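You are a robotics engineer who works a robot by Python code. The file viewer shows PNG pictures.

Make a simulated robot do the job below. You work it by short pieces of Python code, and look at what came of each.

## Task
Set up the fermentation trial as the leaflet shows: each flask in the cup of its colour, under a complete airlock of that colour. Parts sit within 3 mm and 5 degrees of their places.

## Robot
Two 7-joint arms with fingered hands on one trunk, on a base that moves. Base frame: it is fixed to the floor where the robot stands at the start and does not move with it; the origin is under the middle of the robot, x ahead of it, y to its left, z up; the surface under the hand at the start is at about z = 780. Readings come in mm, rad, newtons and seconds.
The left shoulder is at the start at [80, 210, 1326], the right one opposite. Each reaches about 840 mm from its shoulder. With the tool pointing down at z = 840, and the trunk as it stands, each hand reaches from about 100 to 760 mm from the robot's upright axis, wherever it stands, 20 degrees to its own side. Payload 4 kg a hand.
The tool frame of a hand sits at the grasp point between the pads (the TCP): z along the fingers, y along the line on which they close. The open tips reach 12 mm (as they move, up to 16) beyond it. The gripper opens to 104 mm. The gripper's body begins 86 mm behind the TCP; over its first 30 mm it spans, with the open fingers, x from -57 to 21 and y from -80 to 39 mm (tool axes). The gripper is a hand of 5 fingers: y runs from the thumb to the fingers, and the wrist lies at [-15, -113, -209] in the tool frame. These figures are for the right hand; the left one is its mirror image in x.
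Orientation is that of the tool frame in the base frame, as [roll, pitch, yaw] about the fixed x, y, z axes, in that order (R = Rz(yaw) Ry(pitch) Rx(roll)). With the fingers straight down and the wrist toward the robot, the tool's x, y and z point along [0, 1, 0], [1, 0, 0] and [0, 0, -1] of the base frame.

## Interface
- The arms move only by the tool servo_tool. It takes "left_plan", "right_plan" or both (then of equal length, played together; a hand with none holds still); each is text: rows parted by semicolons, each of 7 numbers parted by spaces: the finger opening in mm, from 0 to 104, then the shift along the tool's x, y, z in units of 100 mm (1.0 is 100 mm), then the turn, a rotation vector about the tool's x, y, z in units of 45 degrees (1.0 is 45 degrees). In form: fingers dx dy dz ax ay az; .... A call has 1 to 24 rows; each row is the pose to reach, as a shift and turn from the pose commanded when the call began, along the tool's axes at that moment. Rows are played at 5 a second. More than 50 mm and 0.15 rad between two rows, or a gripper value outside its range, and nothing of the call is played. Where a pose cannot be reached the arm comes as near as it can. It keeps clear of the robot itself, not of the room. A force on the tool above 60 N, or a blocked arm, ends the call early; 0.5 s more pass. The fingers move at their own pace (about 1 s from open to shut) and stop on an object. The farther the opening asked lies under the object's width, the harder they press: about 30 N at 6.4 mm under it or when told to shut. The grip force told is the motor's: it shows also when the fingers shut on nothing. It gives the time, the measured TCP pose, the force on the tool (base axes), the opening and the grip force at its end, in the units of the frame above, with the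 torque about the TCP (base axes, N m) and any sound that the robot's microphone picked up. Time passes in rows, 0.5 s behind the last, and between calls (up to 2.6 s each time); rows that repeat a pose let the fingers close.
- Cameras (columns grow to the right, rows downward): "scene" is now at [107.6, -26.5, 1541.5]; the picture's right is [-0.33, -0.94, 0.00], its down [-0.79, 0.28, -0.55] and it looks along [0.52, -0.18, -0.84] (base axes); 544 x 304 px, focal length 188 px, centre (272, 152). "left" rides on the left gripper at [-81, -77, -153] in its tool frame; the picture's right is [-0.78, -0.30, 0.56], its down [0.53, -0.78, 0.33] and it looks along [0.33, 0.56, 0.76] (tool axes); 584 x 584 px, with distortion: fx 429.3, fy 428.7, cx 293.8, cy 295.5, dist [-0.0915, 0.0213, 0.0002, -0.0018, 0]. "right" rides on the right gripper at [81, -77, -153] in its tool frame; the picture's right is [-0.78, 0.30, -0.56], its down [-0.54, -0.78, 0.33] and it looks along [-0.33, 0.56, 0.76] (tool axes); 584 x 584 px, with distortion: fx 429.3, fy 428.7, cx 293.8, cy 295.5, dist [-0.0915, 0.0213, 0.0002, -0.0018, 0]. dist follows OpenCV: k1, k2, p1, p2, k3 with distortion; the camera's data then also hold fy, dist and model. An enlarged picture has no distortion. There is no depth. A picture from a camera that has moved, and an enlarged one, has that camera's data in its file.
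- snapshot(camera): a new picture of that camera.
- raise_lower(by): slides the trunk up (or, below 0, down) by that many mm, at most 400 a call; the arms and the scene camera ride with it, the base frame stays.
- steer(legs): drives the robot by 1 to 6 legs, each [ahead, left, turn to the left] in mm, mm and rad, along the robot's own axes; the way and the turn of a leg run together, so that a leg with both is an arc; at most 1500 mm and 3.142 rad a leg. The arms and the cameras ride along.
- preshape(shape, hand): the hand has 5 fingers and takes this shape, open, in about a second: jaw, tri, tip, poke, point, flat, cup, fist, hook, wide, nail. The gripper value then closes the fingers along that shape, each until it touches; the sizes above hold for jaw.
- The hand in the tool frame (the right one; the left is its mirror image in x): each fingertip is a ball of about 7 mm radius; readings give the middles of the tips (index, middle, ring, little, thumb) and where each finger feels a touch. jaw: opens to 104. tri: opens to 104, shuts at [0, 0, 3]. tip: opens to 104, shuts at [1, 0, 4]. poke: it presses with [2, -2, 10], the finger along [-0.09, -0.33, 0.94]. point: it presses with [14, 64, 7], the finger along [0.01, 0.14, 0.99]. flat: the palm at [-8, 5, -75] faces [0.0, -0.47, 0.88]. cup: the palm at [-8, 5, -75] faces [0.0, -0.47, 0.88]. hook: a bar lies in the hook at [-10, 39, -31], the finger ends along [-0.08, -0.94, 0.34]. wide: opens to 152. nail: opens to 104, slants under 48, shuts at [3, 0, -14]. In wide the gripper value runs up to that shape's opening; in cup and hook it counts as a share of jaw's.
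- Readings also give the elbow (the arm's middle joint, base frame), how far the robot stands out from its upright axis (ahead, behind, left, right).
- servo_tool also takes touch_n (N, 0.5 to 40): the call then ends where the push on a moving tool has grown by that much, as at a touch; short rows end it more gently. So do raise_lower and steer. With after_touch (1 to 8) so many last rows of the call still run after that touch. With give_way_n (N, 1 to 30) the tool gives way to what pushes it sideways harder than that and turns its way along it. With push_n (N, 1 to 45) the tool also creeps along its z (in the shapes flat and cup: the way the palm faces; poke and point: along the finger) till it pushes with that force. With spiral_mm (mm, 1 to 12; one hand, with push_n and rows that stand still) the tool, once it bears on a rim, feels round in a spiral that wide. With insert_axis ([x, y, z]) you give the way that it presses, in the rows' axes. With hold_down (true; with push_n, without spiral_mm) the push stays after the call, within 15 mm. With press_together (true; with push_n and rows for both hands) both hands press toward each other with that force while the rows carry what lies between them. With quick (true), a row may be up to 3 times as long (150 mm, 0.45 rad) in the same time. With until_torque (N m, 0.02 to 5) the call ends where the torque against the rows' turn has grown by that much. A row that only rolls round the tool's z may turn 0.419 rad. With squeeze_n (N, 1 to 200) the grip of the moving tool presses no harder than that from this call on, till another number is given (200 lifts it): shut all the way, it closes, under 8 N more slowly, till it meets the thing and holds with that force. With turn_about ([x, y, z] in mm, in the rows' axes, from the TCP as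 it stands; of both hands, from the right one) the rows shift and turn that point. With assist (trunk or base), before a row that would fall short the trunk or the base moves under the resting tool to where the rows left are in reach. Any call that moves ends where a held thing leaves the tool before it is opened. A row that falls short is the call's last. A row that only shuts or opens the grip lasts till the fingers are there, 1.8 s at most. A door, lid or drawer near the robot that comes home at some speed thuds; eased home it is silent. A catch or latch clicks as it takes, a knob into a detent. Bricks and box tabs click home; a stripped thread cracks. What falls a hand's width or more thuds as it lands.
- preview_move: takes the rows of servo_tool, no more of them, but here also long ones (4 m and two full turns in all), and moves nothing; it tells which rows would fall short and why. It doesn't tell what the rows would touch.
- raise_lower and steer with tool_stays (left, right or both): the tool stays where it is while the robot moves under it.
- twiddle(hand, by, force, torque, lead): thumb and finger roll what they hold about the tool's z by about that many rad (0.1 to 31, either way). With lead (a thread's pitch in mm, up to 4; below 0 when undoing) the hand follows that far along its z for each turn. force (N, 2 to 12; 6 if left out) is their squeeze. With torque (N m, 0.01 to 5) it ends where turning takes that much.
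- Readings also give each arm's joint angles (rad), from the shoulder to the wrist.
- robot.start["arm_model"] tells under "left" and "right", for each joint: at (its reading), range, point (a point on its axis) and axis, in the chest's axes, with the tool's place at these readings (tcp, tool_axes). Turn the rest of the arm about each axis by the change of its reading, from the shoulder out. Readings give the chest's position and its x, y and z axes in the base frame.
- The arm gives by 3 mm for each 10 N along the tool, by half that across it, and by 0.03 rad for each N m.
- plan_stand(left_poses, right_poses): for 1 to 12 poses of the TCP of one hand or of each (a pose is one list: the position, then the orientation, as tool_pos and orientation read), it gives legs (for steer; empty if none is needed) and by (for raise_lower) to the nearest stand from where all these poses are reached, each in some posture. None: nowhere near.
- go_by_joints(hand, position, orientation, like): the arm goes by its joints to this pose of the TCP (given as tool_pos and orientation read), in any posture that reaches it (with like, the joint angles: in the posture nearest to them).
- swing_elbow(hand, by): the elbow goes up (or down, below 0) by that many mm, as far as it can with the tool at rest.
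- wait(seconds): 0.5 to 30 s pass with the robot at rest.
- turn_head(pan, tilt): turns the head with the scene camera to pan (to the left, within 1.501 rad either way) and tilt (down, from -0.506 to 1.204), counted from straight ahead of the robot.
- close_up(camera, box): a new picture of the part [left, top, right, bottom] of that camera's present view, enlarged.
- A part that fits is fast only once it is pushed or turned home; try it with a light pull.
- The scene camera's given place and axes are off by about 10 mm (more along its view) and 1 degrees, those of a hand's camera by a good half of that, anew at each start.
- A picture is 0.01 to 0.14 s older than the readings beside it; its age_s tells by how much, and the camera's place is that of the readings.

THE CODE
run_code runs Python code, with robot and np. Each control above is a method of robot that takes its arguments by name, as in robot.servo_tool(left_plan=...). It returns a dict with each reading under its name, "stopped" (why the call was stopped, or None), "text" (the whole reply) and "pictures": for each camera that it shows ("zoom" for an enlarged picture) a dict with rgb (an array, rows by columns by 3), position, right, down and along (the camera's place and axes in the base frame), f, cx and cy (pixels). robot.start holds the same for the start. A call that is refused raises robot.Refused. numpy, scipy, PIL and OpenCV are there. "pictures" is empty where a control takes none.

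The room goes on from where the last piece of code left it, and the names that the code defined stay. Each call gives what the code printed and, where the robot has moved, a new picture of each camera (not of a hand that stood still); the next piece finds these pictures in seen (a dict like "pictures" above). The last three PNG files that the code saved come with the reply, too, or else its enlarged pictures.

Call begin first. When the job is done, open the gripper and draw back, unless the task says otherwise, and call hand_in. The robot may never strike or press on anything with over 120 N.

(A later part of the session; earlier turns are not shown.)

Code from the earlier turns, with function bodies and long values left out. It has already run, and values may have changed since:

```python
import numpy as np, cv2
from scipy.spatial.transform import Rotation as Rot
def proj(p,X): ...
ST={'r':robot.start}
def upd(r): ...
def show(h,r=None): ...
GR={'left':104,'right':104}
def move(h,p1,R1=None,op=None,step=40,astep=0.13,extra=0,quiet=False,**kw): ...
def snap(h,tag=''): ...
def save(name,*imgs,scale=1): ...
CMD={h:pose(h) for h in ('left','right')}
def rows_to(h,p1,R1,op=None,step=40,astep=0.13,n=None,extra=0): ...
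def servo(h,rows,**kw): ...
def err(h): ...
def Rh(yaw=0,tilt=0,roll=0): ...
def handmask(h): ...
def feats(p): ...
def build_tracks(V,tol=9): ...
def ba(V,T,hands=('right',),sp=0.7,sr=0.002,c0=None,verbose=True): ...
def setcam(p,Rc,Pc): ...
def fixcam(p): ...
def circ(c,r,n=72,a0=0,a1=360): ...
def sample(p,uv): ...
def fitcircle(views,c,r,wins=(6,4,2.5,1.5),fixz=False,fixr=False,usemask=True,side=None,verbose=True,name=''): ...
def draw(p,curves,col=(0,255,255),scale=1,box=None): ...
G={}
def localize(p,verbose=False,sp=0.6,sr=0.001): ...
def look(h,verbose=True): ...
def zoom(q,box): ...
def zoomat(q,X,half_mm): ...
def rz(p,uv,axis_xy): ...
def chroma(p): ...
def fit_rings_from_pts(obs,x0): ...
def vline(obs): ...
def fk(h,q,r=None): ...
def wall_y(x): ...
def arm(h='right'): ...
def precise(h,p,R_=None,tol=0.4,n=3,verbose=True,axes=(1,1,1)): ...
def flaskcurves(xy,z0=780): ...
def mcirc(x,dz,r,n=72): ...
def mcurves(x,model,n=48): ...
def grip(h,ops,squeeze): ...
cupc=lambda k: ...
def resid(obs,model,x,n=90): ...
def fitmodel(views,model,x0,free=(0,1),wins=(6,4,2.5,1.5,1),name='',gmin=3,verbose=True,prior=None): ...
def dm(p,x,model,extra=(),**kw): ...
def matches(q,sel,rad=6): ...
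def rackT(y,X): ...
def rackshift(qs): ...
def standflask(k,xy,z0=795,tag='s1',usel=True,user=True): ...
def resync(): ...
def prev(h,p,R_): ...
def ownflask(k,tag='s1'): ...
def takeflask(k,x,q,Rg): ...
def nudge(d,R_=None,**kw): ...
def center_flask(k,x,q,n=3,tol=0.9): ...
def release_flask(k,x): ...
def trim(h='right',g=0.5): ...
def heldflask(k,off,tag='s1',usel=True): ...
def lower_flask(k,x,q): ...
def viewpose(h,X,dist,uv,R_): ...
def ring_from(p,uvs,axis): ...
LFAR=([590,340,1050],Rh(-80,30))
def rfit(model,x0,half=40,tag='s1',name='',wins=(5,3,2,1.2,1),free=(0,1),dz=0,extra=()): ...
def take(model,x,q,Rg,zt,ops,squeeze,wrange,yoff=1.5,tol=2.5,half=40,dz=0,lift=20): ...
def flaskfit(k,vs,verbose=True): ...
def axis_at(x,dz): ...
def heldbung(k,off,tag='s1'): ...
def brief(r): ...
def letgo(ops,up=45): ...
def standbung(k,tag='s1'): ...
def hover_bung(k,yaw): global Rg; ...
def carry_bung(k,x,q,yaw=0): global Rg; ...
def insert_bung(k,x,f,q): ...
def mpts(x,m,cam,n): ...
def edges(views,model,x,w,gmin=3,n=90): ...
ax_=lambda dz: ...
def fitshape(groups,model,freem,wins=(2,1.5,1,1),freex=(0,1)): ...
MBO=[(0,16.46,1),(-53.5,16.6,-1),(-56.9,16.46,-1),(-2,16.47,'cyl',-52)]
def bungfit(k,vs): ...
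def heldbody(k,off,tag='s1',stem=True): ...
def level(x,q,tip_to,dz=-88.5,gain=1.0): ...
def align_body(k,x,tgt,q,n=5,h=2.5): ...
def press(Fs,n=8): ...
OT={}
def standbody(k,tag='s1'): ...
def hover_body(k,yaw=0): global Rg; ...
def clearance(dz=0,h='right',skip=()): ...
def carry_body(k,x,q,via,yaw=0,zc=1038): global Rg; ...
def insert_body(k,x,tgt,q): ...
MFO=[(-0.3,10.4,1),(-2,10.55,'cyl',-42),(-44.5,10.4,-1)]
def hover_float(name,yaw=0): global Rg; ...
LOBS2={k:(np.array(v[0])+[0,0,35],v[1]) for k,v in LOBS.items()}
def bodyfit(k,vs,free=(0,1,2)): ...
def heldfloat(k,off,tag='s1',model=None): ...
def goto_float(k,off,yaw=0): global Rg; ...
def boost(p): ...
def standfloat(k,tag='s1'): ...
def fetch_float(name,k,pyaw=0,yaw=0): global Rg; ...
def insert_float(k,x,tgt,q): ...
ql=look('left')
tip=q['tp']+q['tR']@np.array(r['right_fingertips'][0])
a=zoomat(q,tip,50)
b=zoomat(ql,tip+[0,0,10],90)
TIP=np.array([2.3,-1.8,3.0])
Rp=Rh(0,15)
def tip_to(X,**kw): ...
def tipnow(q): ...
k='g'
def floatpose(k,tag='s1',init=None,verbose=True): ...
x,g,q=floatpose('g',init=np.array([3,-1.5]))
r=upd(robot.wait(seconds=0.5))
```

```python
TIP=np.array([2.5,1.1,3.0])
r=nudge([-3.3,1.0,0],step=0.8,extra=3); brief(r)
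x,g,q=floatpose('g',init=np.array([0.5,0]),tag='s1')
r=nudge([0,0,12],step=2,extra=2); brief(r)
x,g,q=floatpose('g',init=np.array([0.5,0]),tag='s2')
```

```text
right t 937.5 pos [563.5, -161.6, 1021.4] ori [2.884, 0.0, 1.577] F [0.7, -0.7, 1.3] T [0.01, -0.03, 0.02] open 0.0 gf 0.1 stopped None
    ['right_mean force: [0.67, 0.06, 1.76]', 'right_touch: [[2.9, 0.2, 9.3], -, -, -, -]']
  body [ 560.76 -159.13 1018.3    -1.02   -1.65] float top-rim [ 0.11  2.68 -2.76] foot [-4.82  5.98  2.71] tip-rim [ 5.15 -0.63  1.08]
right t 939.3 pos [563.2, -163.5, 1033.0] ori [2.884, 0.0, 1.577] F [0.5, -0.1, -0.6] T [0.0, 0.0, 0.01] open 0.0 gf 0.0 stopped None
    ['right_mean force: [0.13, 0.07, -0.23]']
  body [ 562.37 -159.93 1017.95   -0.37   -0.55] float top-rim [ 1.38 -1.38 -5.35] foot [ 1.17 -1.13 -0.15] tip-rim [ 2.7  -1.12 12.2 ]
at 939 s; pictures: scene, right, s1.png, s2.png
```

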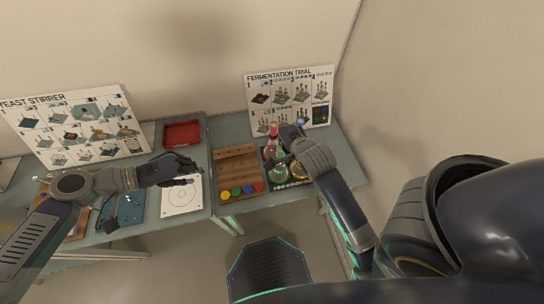

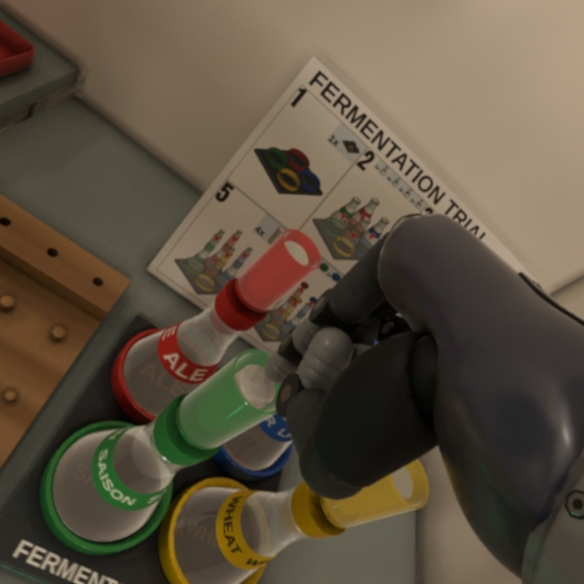

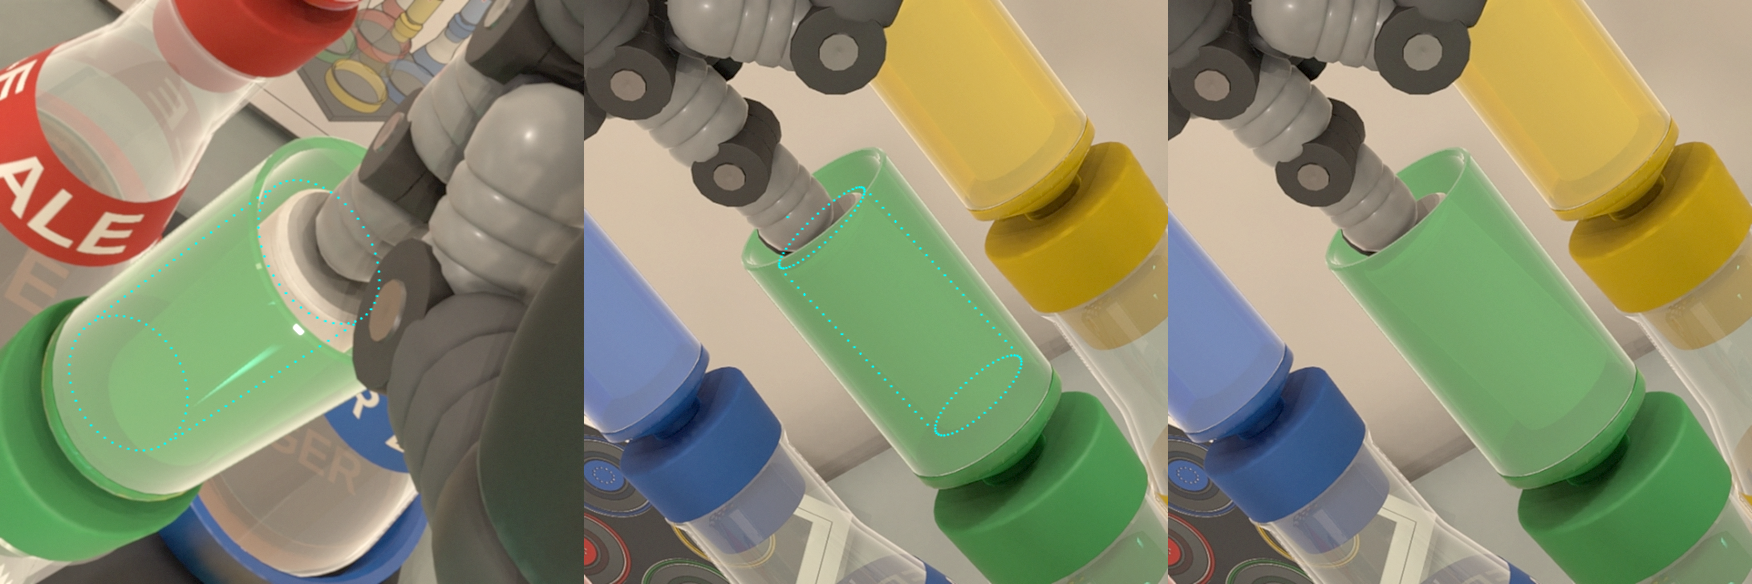

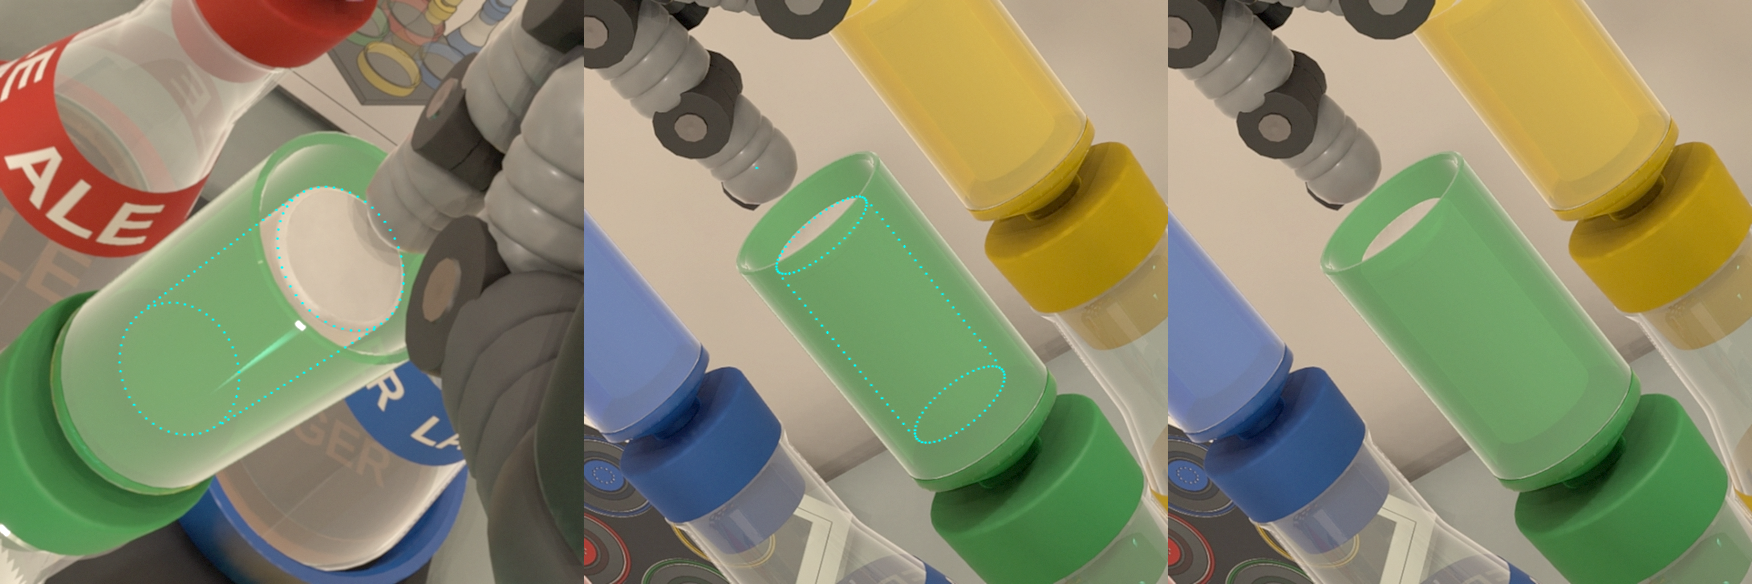

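```python
def slide(k,x,g,q,gain=1.6):
    e=x[:2]-g[:2]
    for i in range(3):
        d=g[:3]+np.r_[0.3*e,5.5]-tipnow(q)
        if np.linalg.norm(d[:2])<1.2 and abs(d[2])<2: break
        nudge(d*[0.9,0.9,1],step=3,extra=1,quiet=True); q=look('right',False)
    r=nudge([0,0,-8],step=0.6,touch_n=1.2); print('   touch',r['right_contact_force'],r.get('right_touch'))
    if not r['stopped']: print('no stop')
    r=nudge([*(-gain*e),0],step=0.7,extra=3,quiet=True); print('   slid',r['right_mean force'])
    r=nudge([0,0,12],step=2,extra=2,quiet=True)
    return floatpose(k,init=0.5*e,tag='s2')
x,g,q=slide('g',x,g,q)
```

```text
right t 944.1 pos [561.9, -163.3, 1023.0] ori [2.883, 0.0, 1.577] F [-0.5, 0.0, 1.2] T [0.0, -0.05, 0.04] open 0.0 gf 0.0 stopped stopped in row 9 (right hand): the force on the tool changed by as much as was asked; the commanded pose now lies on the row's line, as far along as the tool got
   touch [-0.5, 0.0, 1.2] [[4.4, 2.0, 9.8], None, None, None, None]
   slid [-0.03, -0.33, 1.39]
  body [ 562.68 -159.94 1018.03   -0.11    0.02] float top-rim [ 0.3  -0.76 -5.26] foot [ 0.15 -0.54 -0.06] tip-rim [-0.3   0.09 11.77]
at 947 s; pictures: scene, right, s2.png
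```

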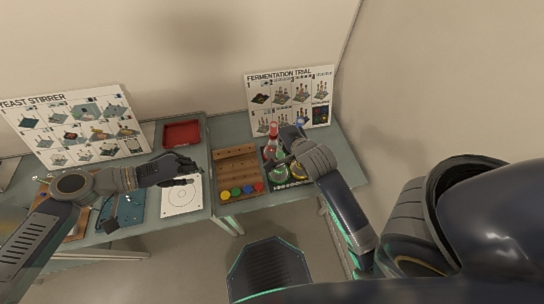

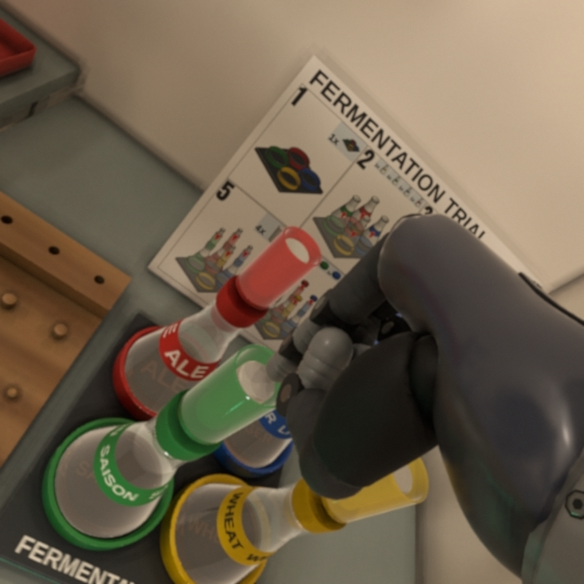

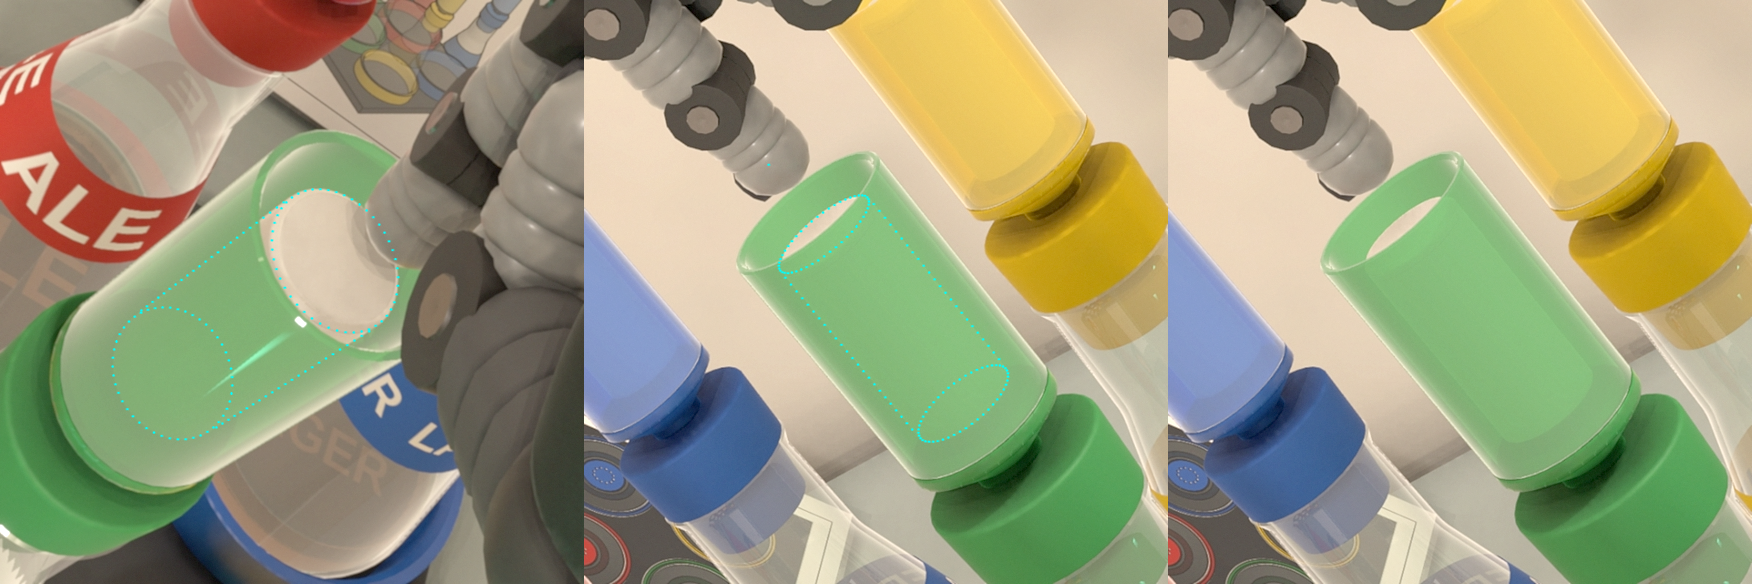

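```python
r=nudge([0,0,-13],step=0.8,touch_n=1.5); brief(r)
r=servo('right',[[0,0,0,0,0,0,0]]*9,push_n=9); show('right'); brief(r)
x,g,q=floatpose('g',init=np.array([0.3,-0.7]),tag='s1')
r=nudge([0,0,20],step=2,extra=2); brief(r); trim(g=1)
x,g,q=floatpose('g',init=np.array([0.3,-0.7]),tag='s2')
```

```text
right t 951.7 pos [558.2, -162.5, 1023.3] ori [2.883, 0.0, 1.577] F [0.2, 0.4, 1.3] T [-0.01, -0.05, 0.03] open 0.0 gf 0.0 stopped stopped in row 17 (right hand): the force on the tool changed by as much as was asked; the commanded pose now lies on the row's line, as far along as the tool got
    ['right_touch: [[4.9, 2.2, 10.3], -, -, -, -]', "stopped in row 17 (right hand): the force on the tool changed by as much as was asked; the commanded pose now lies on the row's line, as far along as the tool got"]
right t 953.9 pos [558.4, -162.7, 1023.1] ori [2.876, -0.004, 1.578] F [-0.1, 1.3, 8.7] T [0.05, -0.06, -0.02] open 0.0 gf 0.1 stopped None
    ['right_mean force: [0.11, 0.16, 8.15]', 'right_touch: [[5.2, 3.7, 11.4], -, -, -, -]']
  body [ 562.13 -159.72 1017.89   -1.     -1.69] float top-rim [ 0.81 -0.43 -5.24] foot [-1.65 -1.21 -0.  ] tip-rim [-2.21 -0.19  1.48]
right t 956.4 pos [559.5, -162.1, 1038.0] ori [2.883, 0.0, 1.575] F [-0.9, 1.0, -0.8] T [-0.02, -0.04, 0.0] open 0.0 gf 0.0 stopped None
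    ['right_mean force: [0.12, -0.42, 0.22]']
  body [ 562.65 -159.94 1018.01   -0.07    0.08] float top-rim [-0.4  -0.85 -5.27] foot [-0.38 -0.76 -0.07] tip-rim [-1.03 -0.1  16.99]
at 956 s; pictures: scene, right, s1.png, s2.png
```

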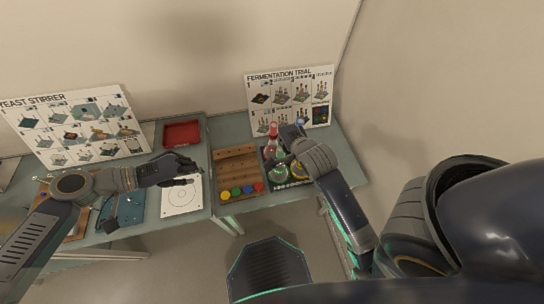

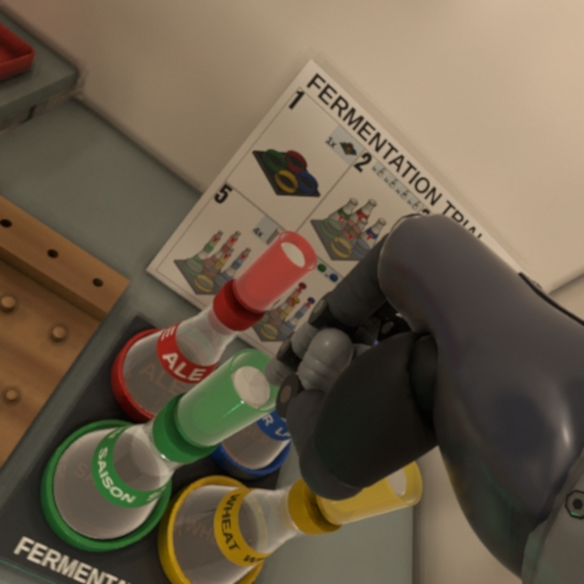

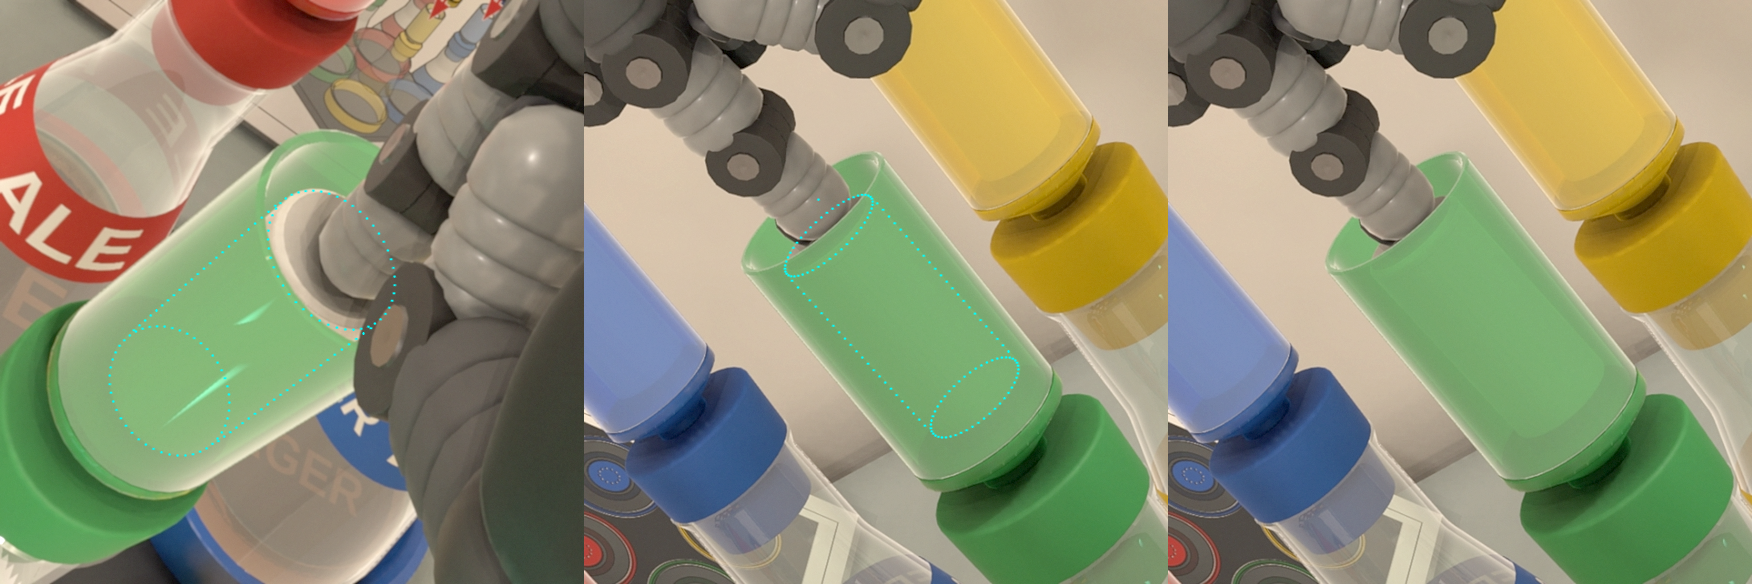

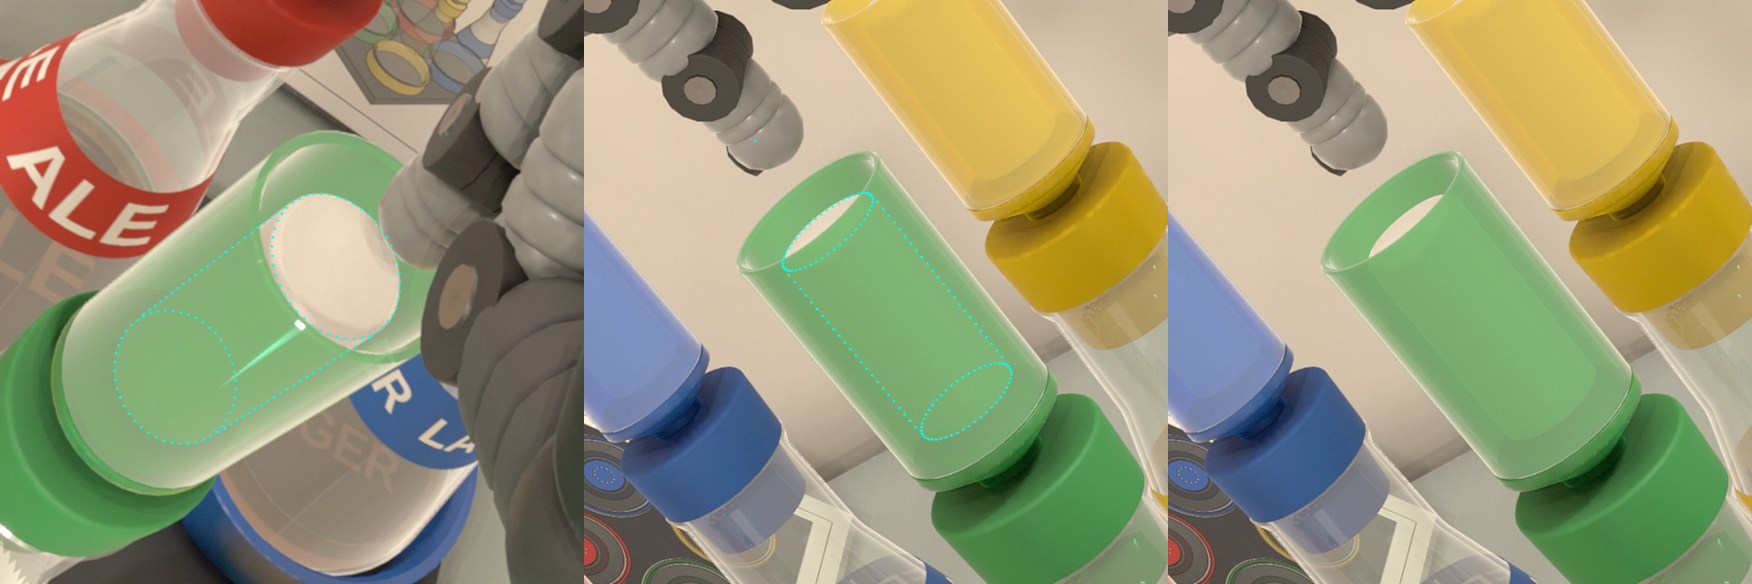

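```python
k='b'
nudge([0,0,30],quiet=True); trim(g=0.4)
tip_to([*OT[k][:2],1065],step=25,quiet=True); trim(g=0.4)
tip_to([*OT[k][:2],1034],step=10,extra=1); arm(); clearance(-15,skip=('b',))
move('left',*LOBS2[k],extra=1,quiet=True)
x,g,q=floatpose(k,init=np.array([-1.2,-1.9]))
for i in range(3):
    if np.linalg.norm(x[:2]-g[:2])<1.2: break
    x,g,q=slide(k,x,g,q)
```

```text
right t 960.6 pos [662.3, -271.0, 1036.9] ori [2.879, 0.002, 1.567] F [0.3, -0.1, -0.2] T [0.01, -0.02, 0.0] open 0.0 gf 0.1 stopped None
right q [-0.291, 0.213, 0.625, 1.82, 0.192, -1.138, -0.382] elbow [ 251. -184. 1068.] wrist [ 496. -285. 1209.] wall gap of joint centres 289 stands out [570.0, 270.0, 543.0, 333.0] chest z 1364.8
  clearance (arm, hand box) {'g': (104, 73), 'y': (62, 21), 'r': (119, 79)}
  body [ 664.94 -269.34 1017.68   -0.72   -1.45] float top-rim [-0.24 -2.43 -5.04] foot [-1.64 -1.74  0.16] tip-rim [-0.53  0.29 16.89]
right t 965.2 pos [663.3, -273.8, 1022.7] ori [2.88, 0.002, 1.567] F [0.3, -0.4, -0.6] T [0.03, -0.01, 0.03] open 0.0 gf 0.0 stopped stopped in row 7 (right hand): the force on the tool changed by as much as was asked; the commanded pose now lies on the row's line, as far along as the tool got
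   touch [0.3, -0.4, -0.6] None
   slid [0.47, -1.02, 1.81]
  body [ 664.3  -268.63 1017.91   -1.55   -2.11] float top-rim [-1.29 -1.05 -5.15] foot [-2.42 -0.29  0.03] tip-rim [ 2.53  2.45 14.83]
right t 973.9 pos [661.7, -271.9, 1023.6] ori [2.879, 0.002, 1.567] F [0.6, 0.6, 0.1] T [-0.01, 0.02, 0.03] open 0.0 gf 0.0 stopped stopped in row 10 (right hand): the force on the tool changed by as much as was asked; the commanded pose now lies on the row's line, as far along as the tool got
   touch [0.6, 0.6, 0.1] None
   slid [-0.19, -0.06, 0.4]
  body [ 665.14 -269.3  1017.75   -0.15   -0.54] float top-rim [-1.08  0.23 -5.08] foot [-1.53  0.36  0.12] tip-rim [ 3.43  3.82 15.33]
at 978 s; pictures: scene, right, left, s1.png, s2.png
```

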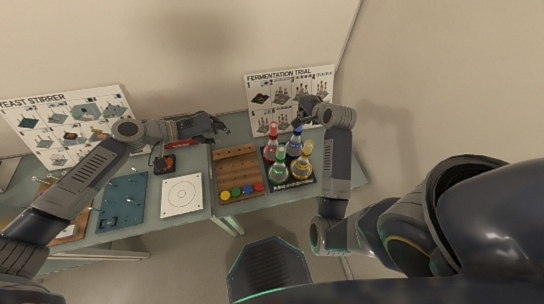

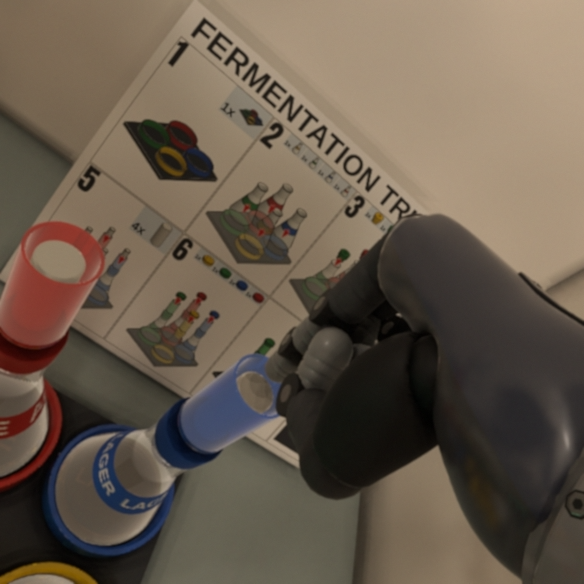

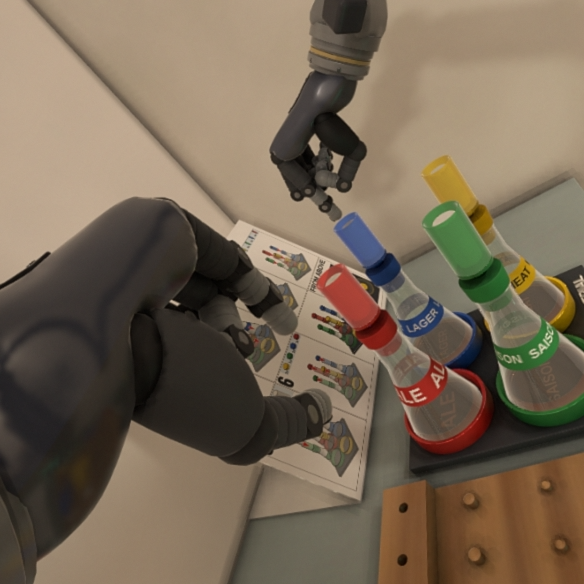

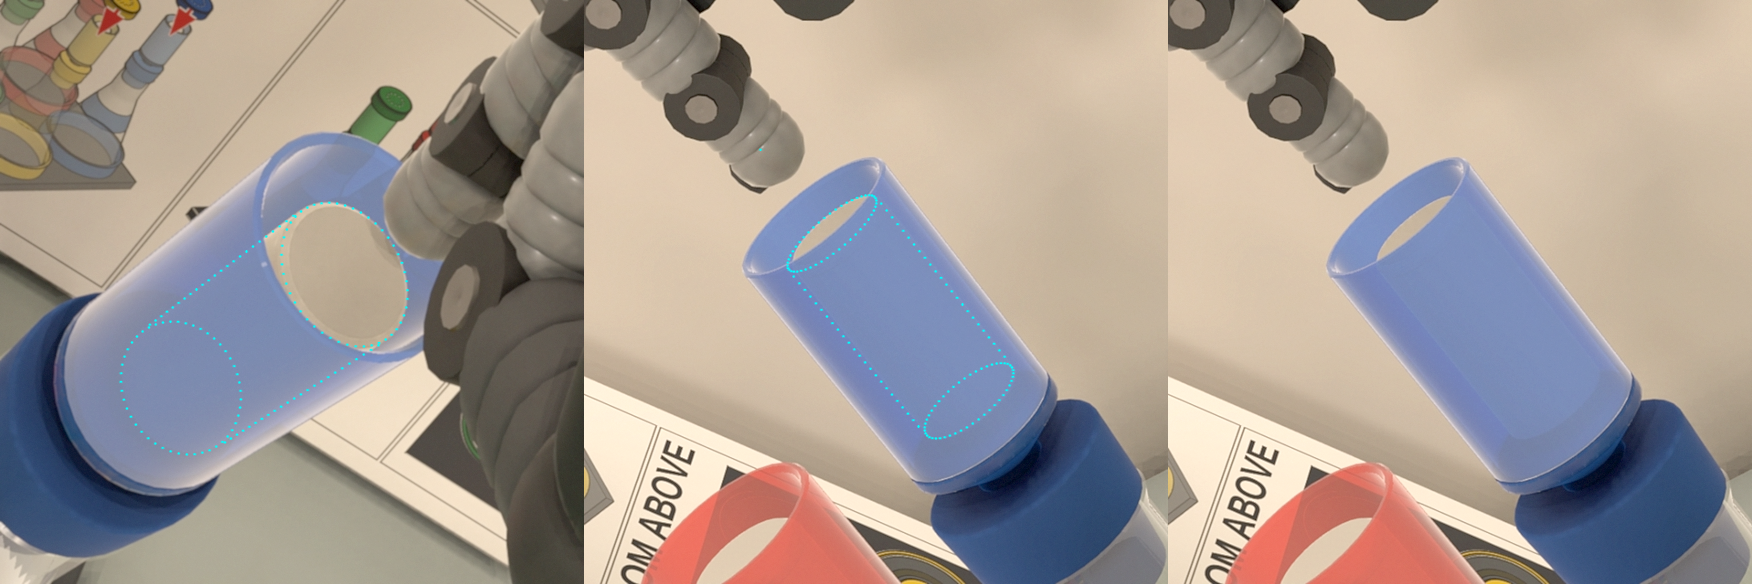

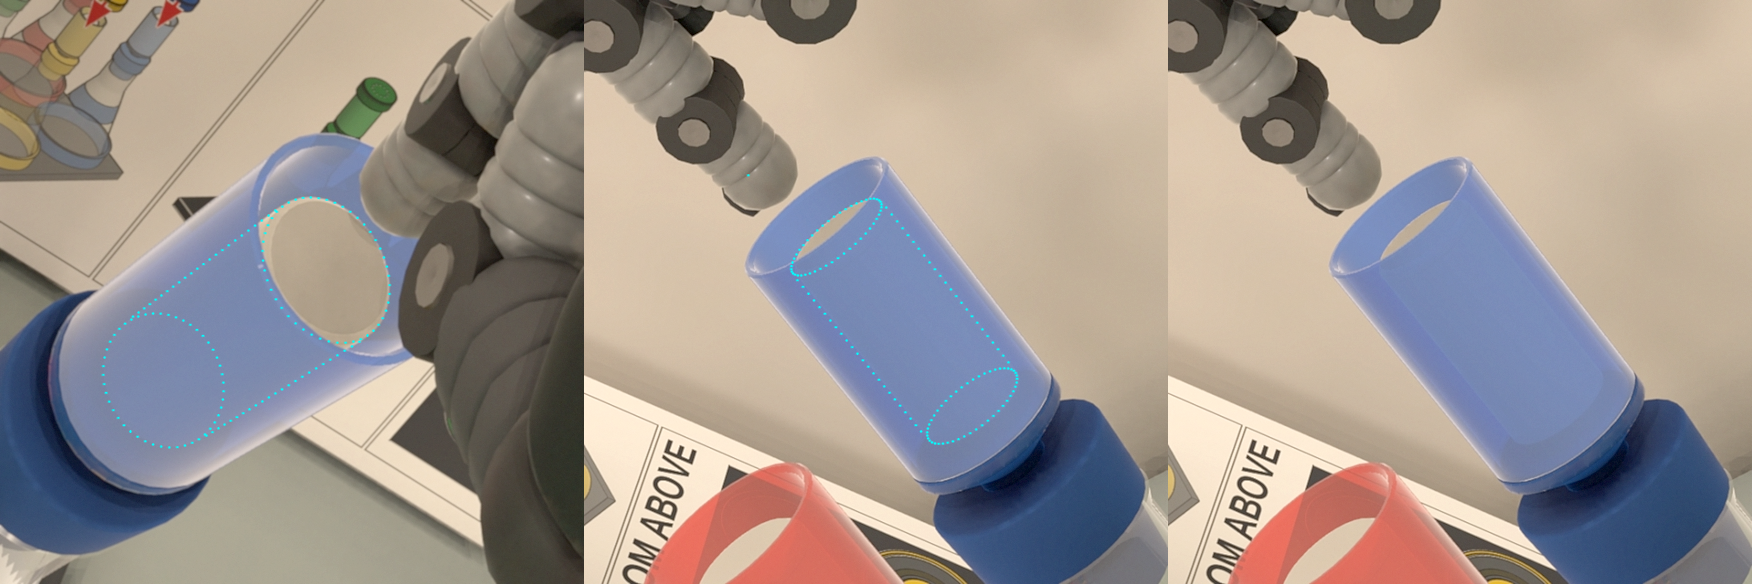

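```python
r=nudge([0,0,60],step=20); trim(g=0.4)
move('left',*LFAR)
p=CMD['right'][0]
move('right',[600,-100,1110],Rh(0),step=30); trim(g=0.4)
r=upd(robot.preshape(shape='tri',hand='right')); show('right'); print(r['right_fingertips'])
GR['right']=r['right_opening']; resync()
Rg=Rh(0); c=G['cap_b'][:3]
move('right',[c[0]-2,c[1],1080],Rg,op=58); trim(g=0.3)
move('right',[c[0]-2,c[1],960],Rg); trim(g=0.3); arm(); clearance(801-960)
q=look('right'); save('s1',zoomat(q,c,110))
```

```text
right t 978.8 pos [664.9, -271.6, 1096.1] ori [2.879, 0.002, 1.566] F [-0.6, -0.7, -0.4] T [-0.04, 0.03, 0.04] open 0.0 gf 0.0 stopped None
left t 980.9 pos [590.5, 335.2, 1053.1] ori [2.614, 0.006, 0.174] F [-0.1, 0.0, 0.3] T [0.01, 0.01, 0.01] open 30.0 gf 0.1 stopped None
right t 983.5 pos [601.1, -98.6, 1112.6] ori [-3.139, -0.004, 1.572] F [-0.3, -0.5, -0.3] T [-0.01, 0.01, 0.03] open 0.0 gf 0.1 stopped None
right t 984.4 pos [601.3, -98.9, 1112.3] ori [-3.139, -0.004, 1.57] F [-0.6, 0.2, 0.5] T [-0.01, 0.03, -0.05] open 93.8 gf 0.0 stopped None
[[8.4, 53.6, 3.9], [-9.1, 51.5, 4.1], [-25.5, -6.8, -55.3], [-35.3, -8.3, -62.0], [0.7, -57.1, 2.0]]
right t 985.9 pos [525.3, -9.3, 1077.0] ori [-3.141, -0.002, 1.57] F [-0.6, -0.1, 0.1] T [-0.02, -0.02, 0.04] open 62.0 gf 4.4 stopped None
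right t 987.1 pos [526.1, -9.0, 956.9] ori [3.136, 0.003, 1.571] F [-0.6, 0.4, 0.3] T [-0.01, 0.04, -0.01] open 58.6 gf 0.0 stopped None
right q [-0.918, 0.037, 0.176, 1.812, -0.438, -1.354, 0.724] elbow [ 201. -213. 1066.] wrist [ 411.  -22. 1167.] wall gap of joint centres 346 stands out [517.0, 270.0, 593.0, 299.0] chest z 1365.8
  clearance (arm, hand box) {'g': (87, 59), 'y': (179, 158), 'b': (235, 179), 'r': (167, 96)}
loc right 104 med 0.26 d [ 1.08  1.21 -0.49  0.05 -0.11  0.08] tp [527.18  -7.79 956.41]
at 987 s; pictures: scene, right, left, s1.png
```

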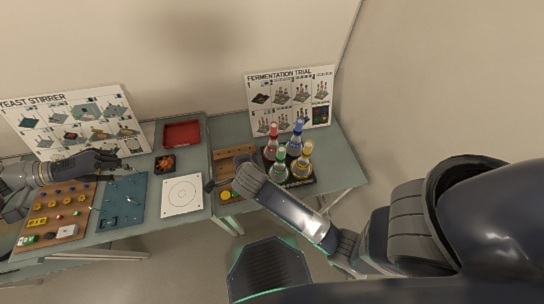

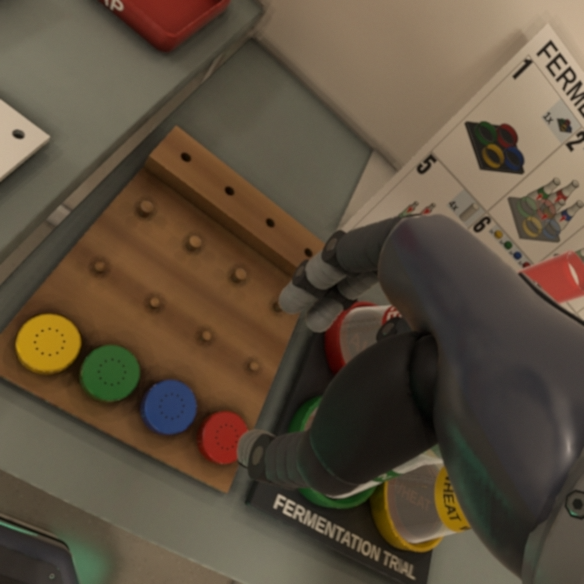

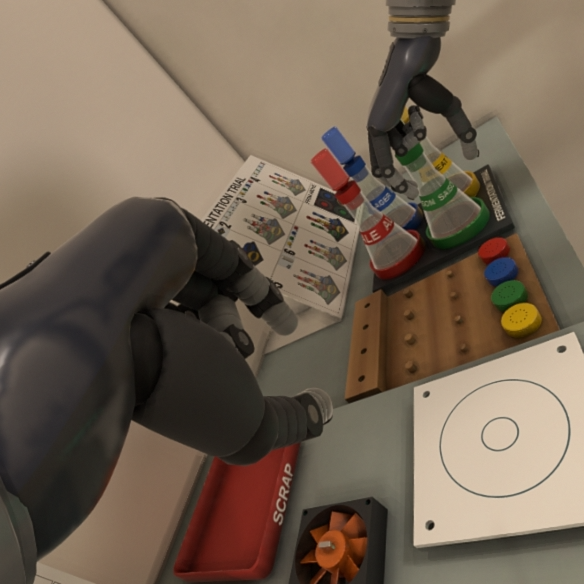

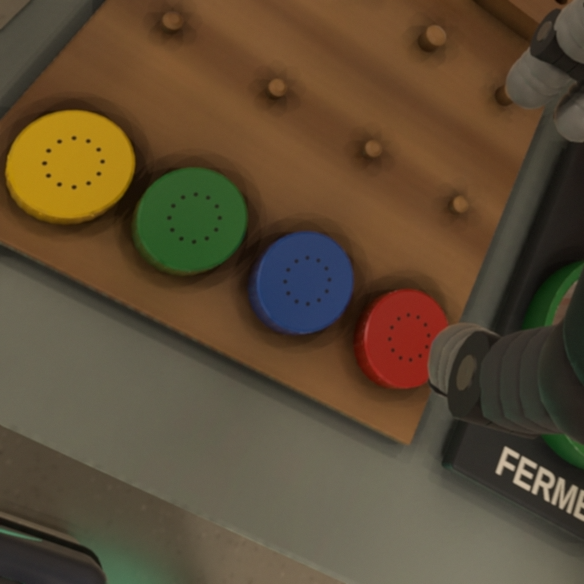

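```python
q0=q
move('right',[c[0]-2,c[1],890],Rg,step=20,extra=1); q1=look('right')
move('right',[c[0]-2,c[1],835],Rg,step=16,extra=1); q2=look('right')
MC=[(0,19.6,1),(-12.7,20,-1)]
zs=[zoomat(qq,c-[0,0,5],32) for qq in (q0,q1,q2)]
x=fitmodel(zs,MC,np.r_[c[:2],800.7],free=(0,1),wins=(3,2,1.2,1),name='cap b')
save('s1',*[dm(boost(z),x,MC) for z in zs])
save('s2',boost(zs[2]),zs[2])
```

```text
right t 988.5 pos [527.7, -6.0, 888.6] ori [3.136, 0.003, 1.571] F [-0.4, 0.2, -0.3] T [0.0, -0.01, 0.01] open 58.6 gf 0.1 stopped None
loc right 55 med 0.33 d [-0.08 -0.23  0.19 -0.13 -0.   -0.12] tp [527.62  -6.23 888.79]
right t 989.6 pos [526.2, -7.3, 833.7] ori [3.138, 0.001, 1.571] F [-0.5, 0.5, -0.6] T [-0.02, 0.03, 0.02] open 58.6 gf 0.1 stopped None
loc right 50 med 0.36 d [ 0.39  1.19 -0.17 -0.23 -0.    0.17] tp [526.59  -6.11 833.53]
cap b [530.7   -8.65 800.7    0.     0.  ] n 146 med 0.32
at 990 s; pictures: scene, right, s1.png, s2.png
```

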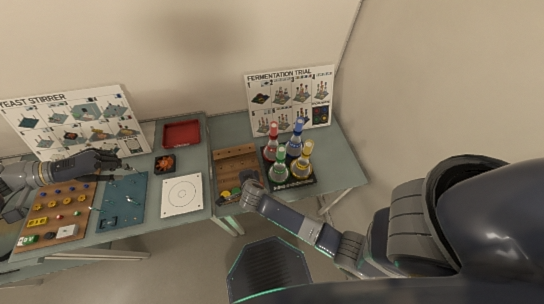

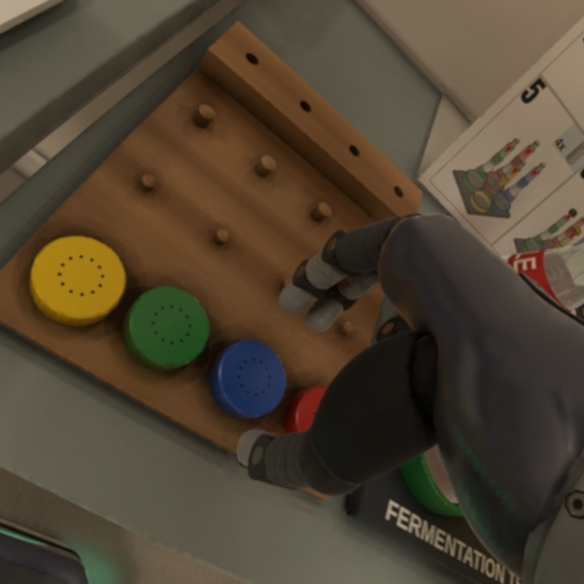

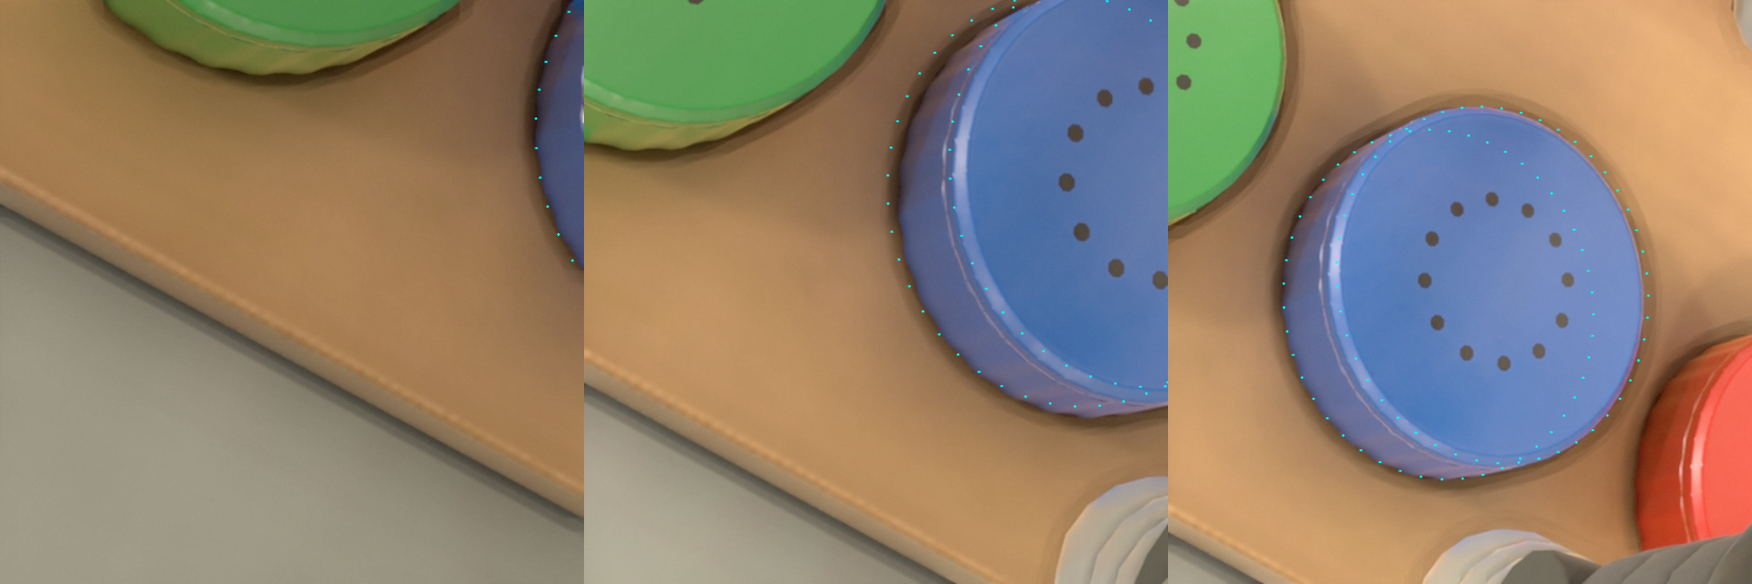

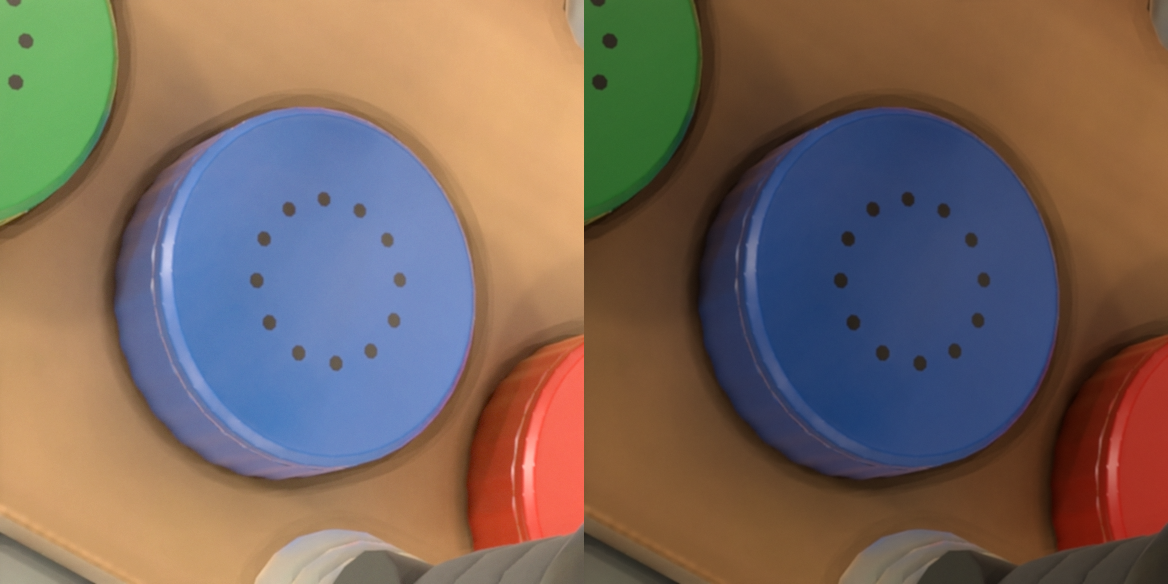

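```python
from scipy import ndimage as ndi
def dots(z,x,rmax=14):
    g=z['rgb'].astype(float).max(2); c0=proj(z,x[:3]); D=(x[:3]-z['position'])@z['along']; s=z['f']/D
    bg=ndi.median_filter(cv2.resize(g,None,fx=0.25,fy=0.25,interpolation=cv2.INTER_AREA),size=max(5,int(s*1.2)|1)); bg=cv2.resize(bg,g.shape[::-1])
    m=(g<0.72*bg); L,n=ndi.label(m); out=[]
    for i in range(1,n+1):
        yy,xx=np.where(L==i); a=len(yy)/s**2
        if not 0.35<a<3.6: continue
        if max(np.ptp(yy),np.ptp(xx))>2.6*s: continue
        u=np.array([xx.mean(),yy.mean()])
        if np.linalg.norm(u-c0)<rmax*s: out.append(u)
    return np.array(out).reshape(-1,2)
def onplane(z,u,x):
    x=np.r_[x,np.zeros(5-len(x))]; Rm=Rot.from_rotvec([x[3]/100,x[4]/100,0]).as_matrix(); n=Rm[:,2]
    d=z['along']+np.outer((u[:,0]-z['cx'])/z['f'],z['right'])+np.outer((u[:,1]-z['cy'])/z['f'],z['down'])
    t=((x[:3]-z['position'])@n)/(d@n); return ((z['position']+d*t[:,None])-x[:3])@Rm
z=zs[2]; print({k:(v if k!='rgb' else 0) for k,v in z.items()})
u=dots(z,x); P_=onplane(z,u,x); print(len(u),P_.mean(0),np.linalg.norm(P_-P_.mean(0),axis=1))
xc=x.copy(); xc[:2]+=P_.mean(0)[:2]; print(xc)
M2,_=fitshape([([z],xc)],[(-1,19.3,1),(-12.7,20,-1)],[(0,1),(1,1)],freex=())
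save('s1',dm(boost(z),xc,M2))
```

```text
{'position': array([448.05,  73.65, 993.89]), 'right': array([ 0.3 , -0.77,  0.56]), 'down': array([-0.78, -0.53, -0.32]), 'along': array([ 0.55, -0.34, -0.76]), 'f': 2000.5, 'cx': 512.7, 'cy': -100.6, 'age_s': 0.046, 'rgb': 0, 'h': 'right', 'tp': array([526.59,  -6.11, 833.53]), 'tR': array([[-0.,  1.,  0.],
       [ 1.,  0., -0.],
       [-0.,  0., -1.]]), 'f32': array([[[ 63.16, 110.75,  53.59],
        [ 63.5 , 110.11,  53.  ],
        [ 63.66, 109.88,  52.57],
        ...,
        [109.22,  97.63,  80.21],
        [109.33,  98.31,  81.37],
        [108.74,  98.29,  82.05]],

       [[ 62.88, 110.44,  52.99],
        [ 63.16, 110.2 ,  52.91],
        [ 63.46, 110.4 ,  52.77],
        ...,
        [109.23,  97.28,  80.22],
        [109.38,  97.93,  81.05],
        [109.54,  98.58,  82.18]],

       [[ 62.39, 109.4 ,  52.24],
        [ 62.71, 109.87,  52.67],
        [ 62.62, 110.21,  52.61],
        ...,
        [109.16,  97.45,  80.58],
        [109.81,  98.58,  81.59],
        [109.98,  99.11,  82.12]],

       ...,

       [[ 97.54,  90.75,  75.57],
        [ 98.5 ,  91.85,  76.12],
        [ 99.19,  92.91,  76.62],
        ...,
        [ 46.04,  39.65,  32.93],
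        [ 45.71,  39.74,  32.74],
        [ 46.17,  40.36,  33.32]],

       [[ 97.33,  91.55,  75.88],
        [ 98.59,  92.54,  76.47],
        [ 99.47,  93.43,  76.73],
        ...,
        [ 45.66,  39.79,  32.83],
        [ 45.64,  40.25,  32.97],
        [ 46.28,  41.06,  33.94]],

       [[ 97.9 ,  92.06,  76.65],
        [ 98.87,  92.91,  76.86],
        [ 99.85,  93.85,  76.92],
        ...,
        [ 45.47,  40.12,  33.24],
        [ 45.76,  40.69,  33.58],
        [ 46.11,  41.1 ,  34.05]]], shape=(584, 584, 3), dtype=float32)}
12 [-0.15  0.18  0.  ] [9.02 9.03 9.03 9.04 9.04 9.03 9.03 9.03 9.04 9.02 9.04 9.04]
[530.55  -8.47 800.7    0.     0.  ]
[[-1, 19.82, 1], [-12.7, 19.8, -1]] [array([530.55,  -8.47, 800.7 ,   0.  ,   0.  ])] med 0.09811918284666885
at 990 s; pictures: s1.png
```

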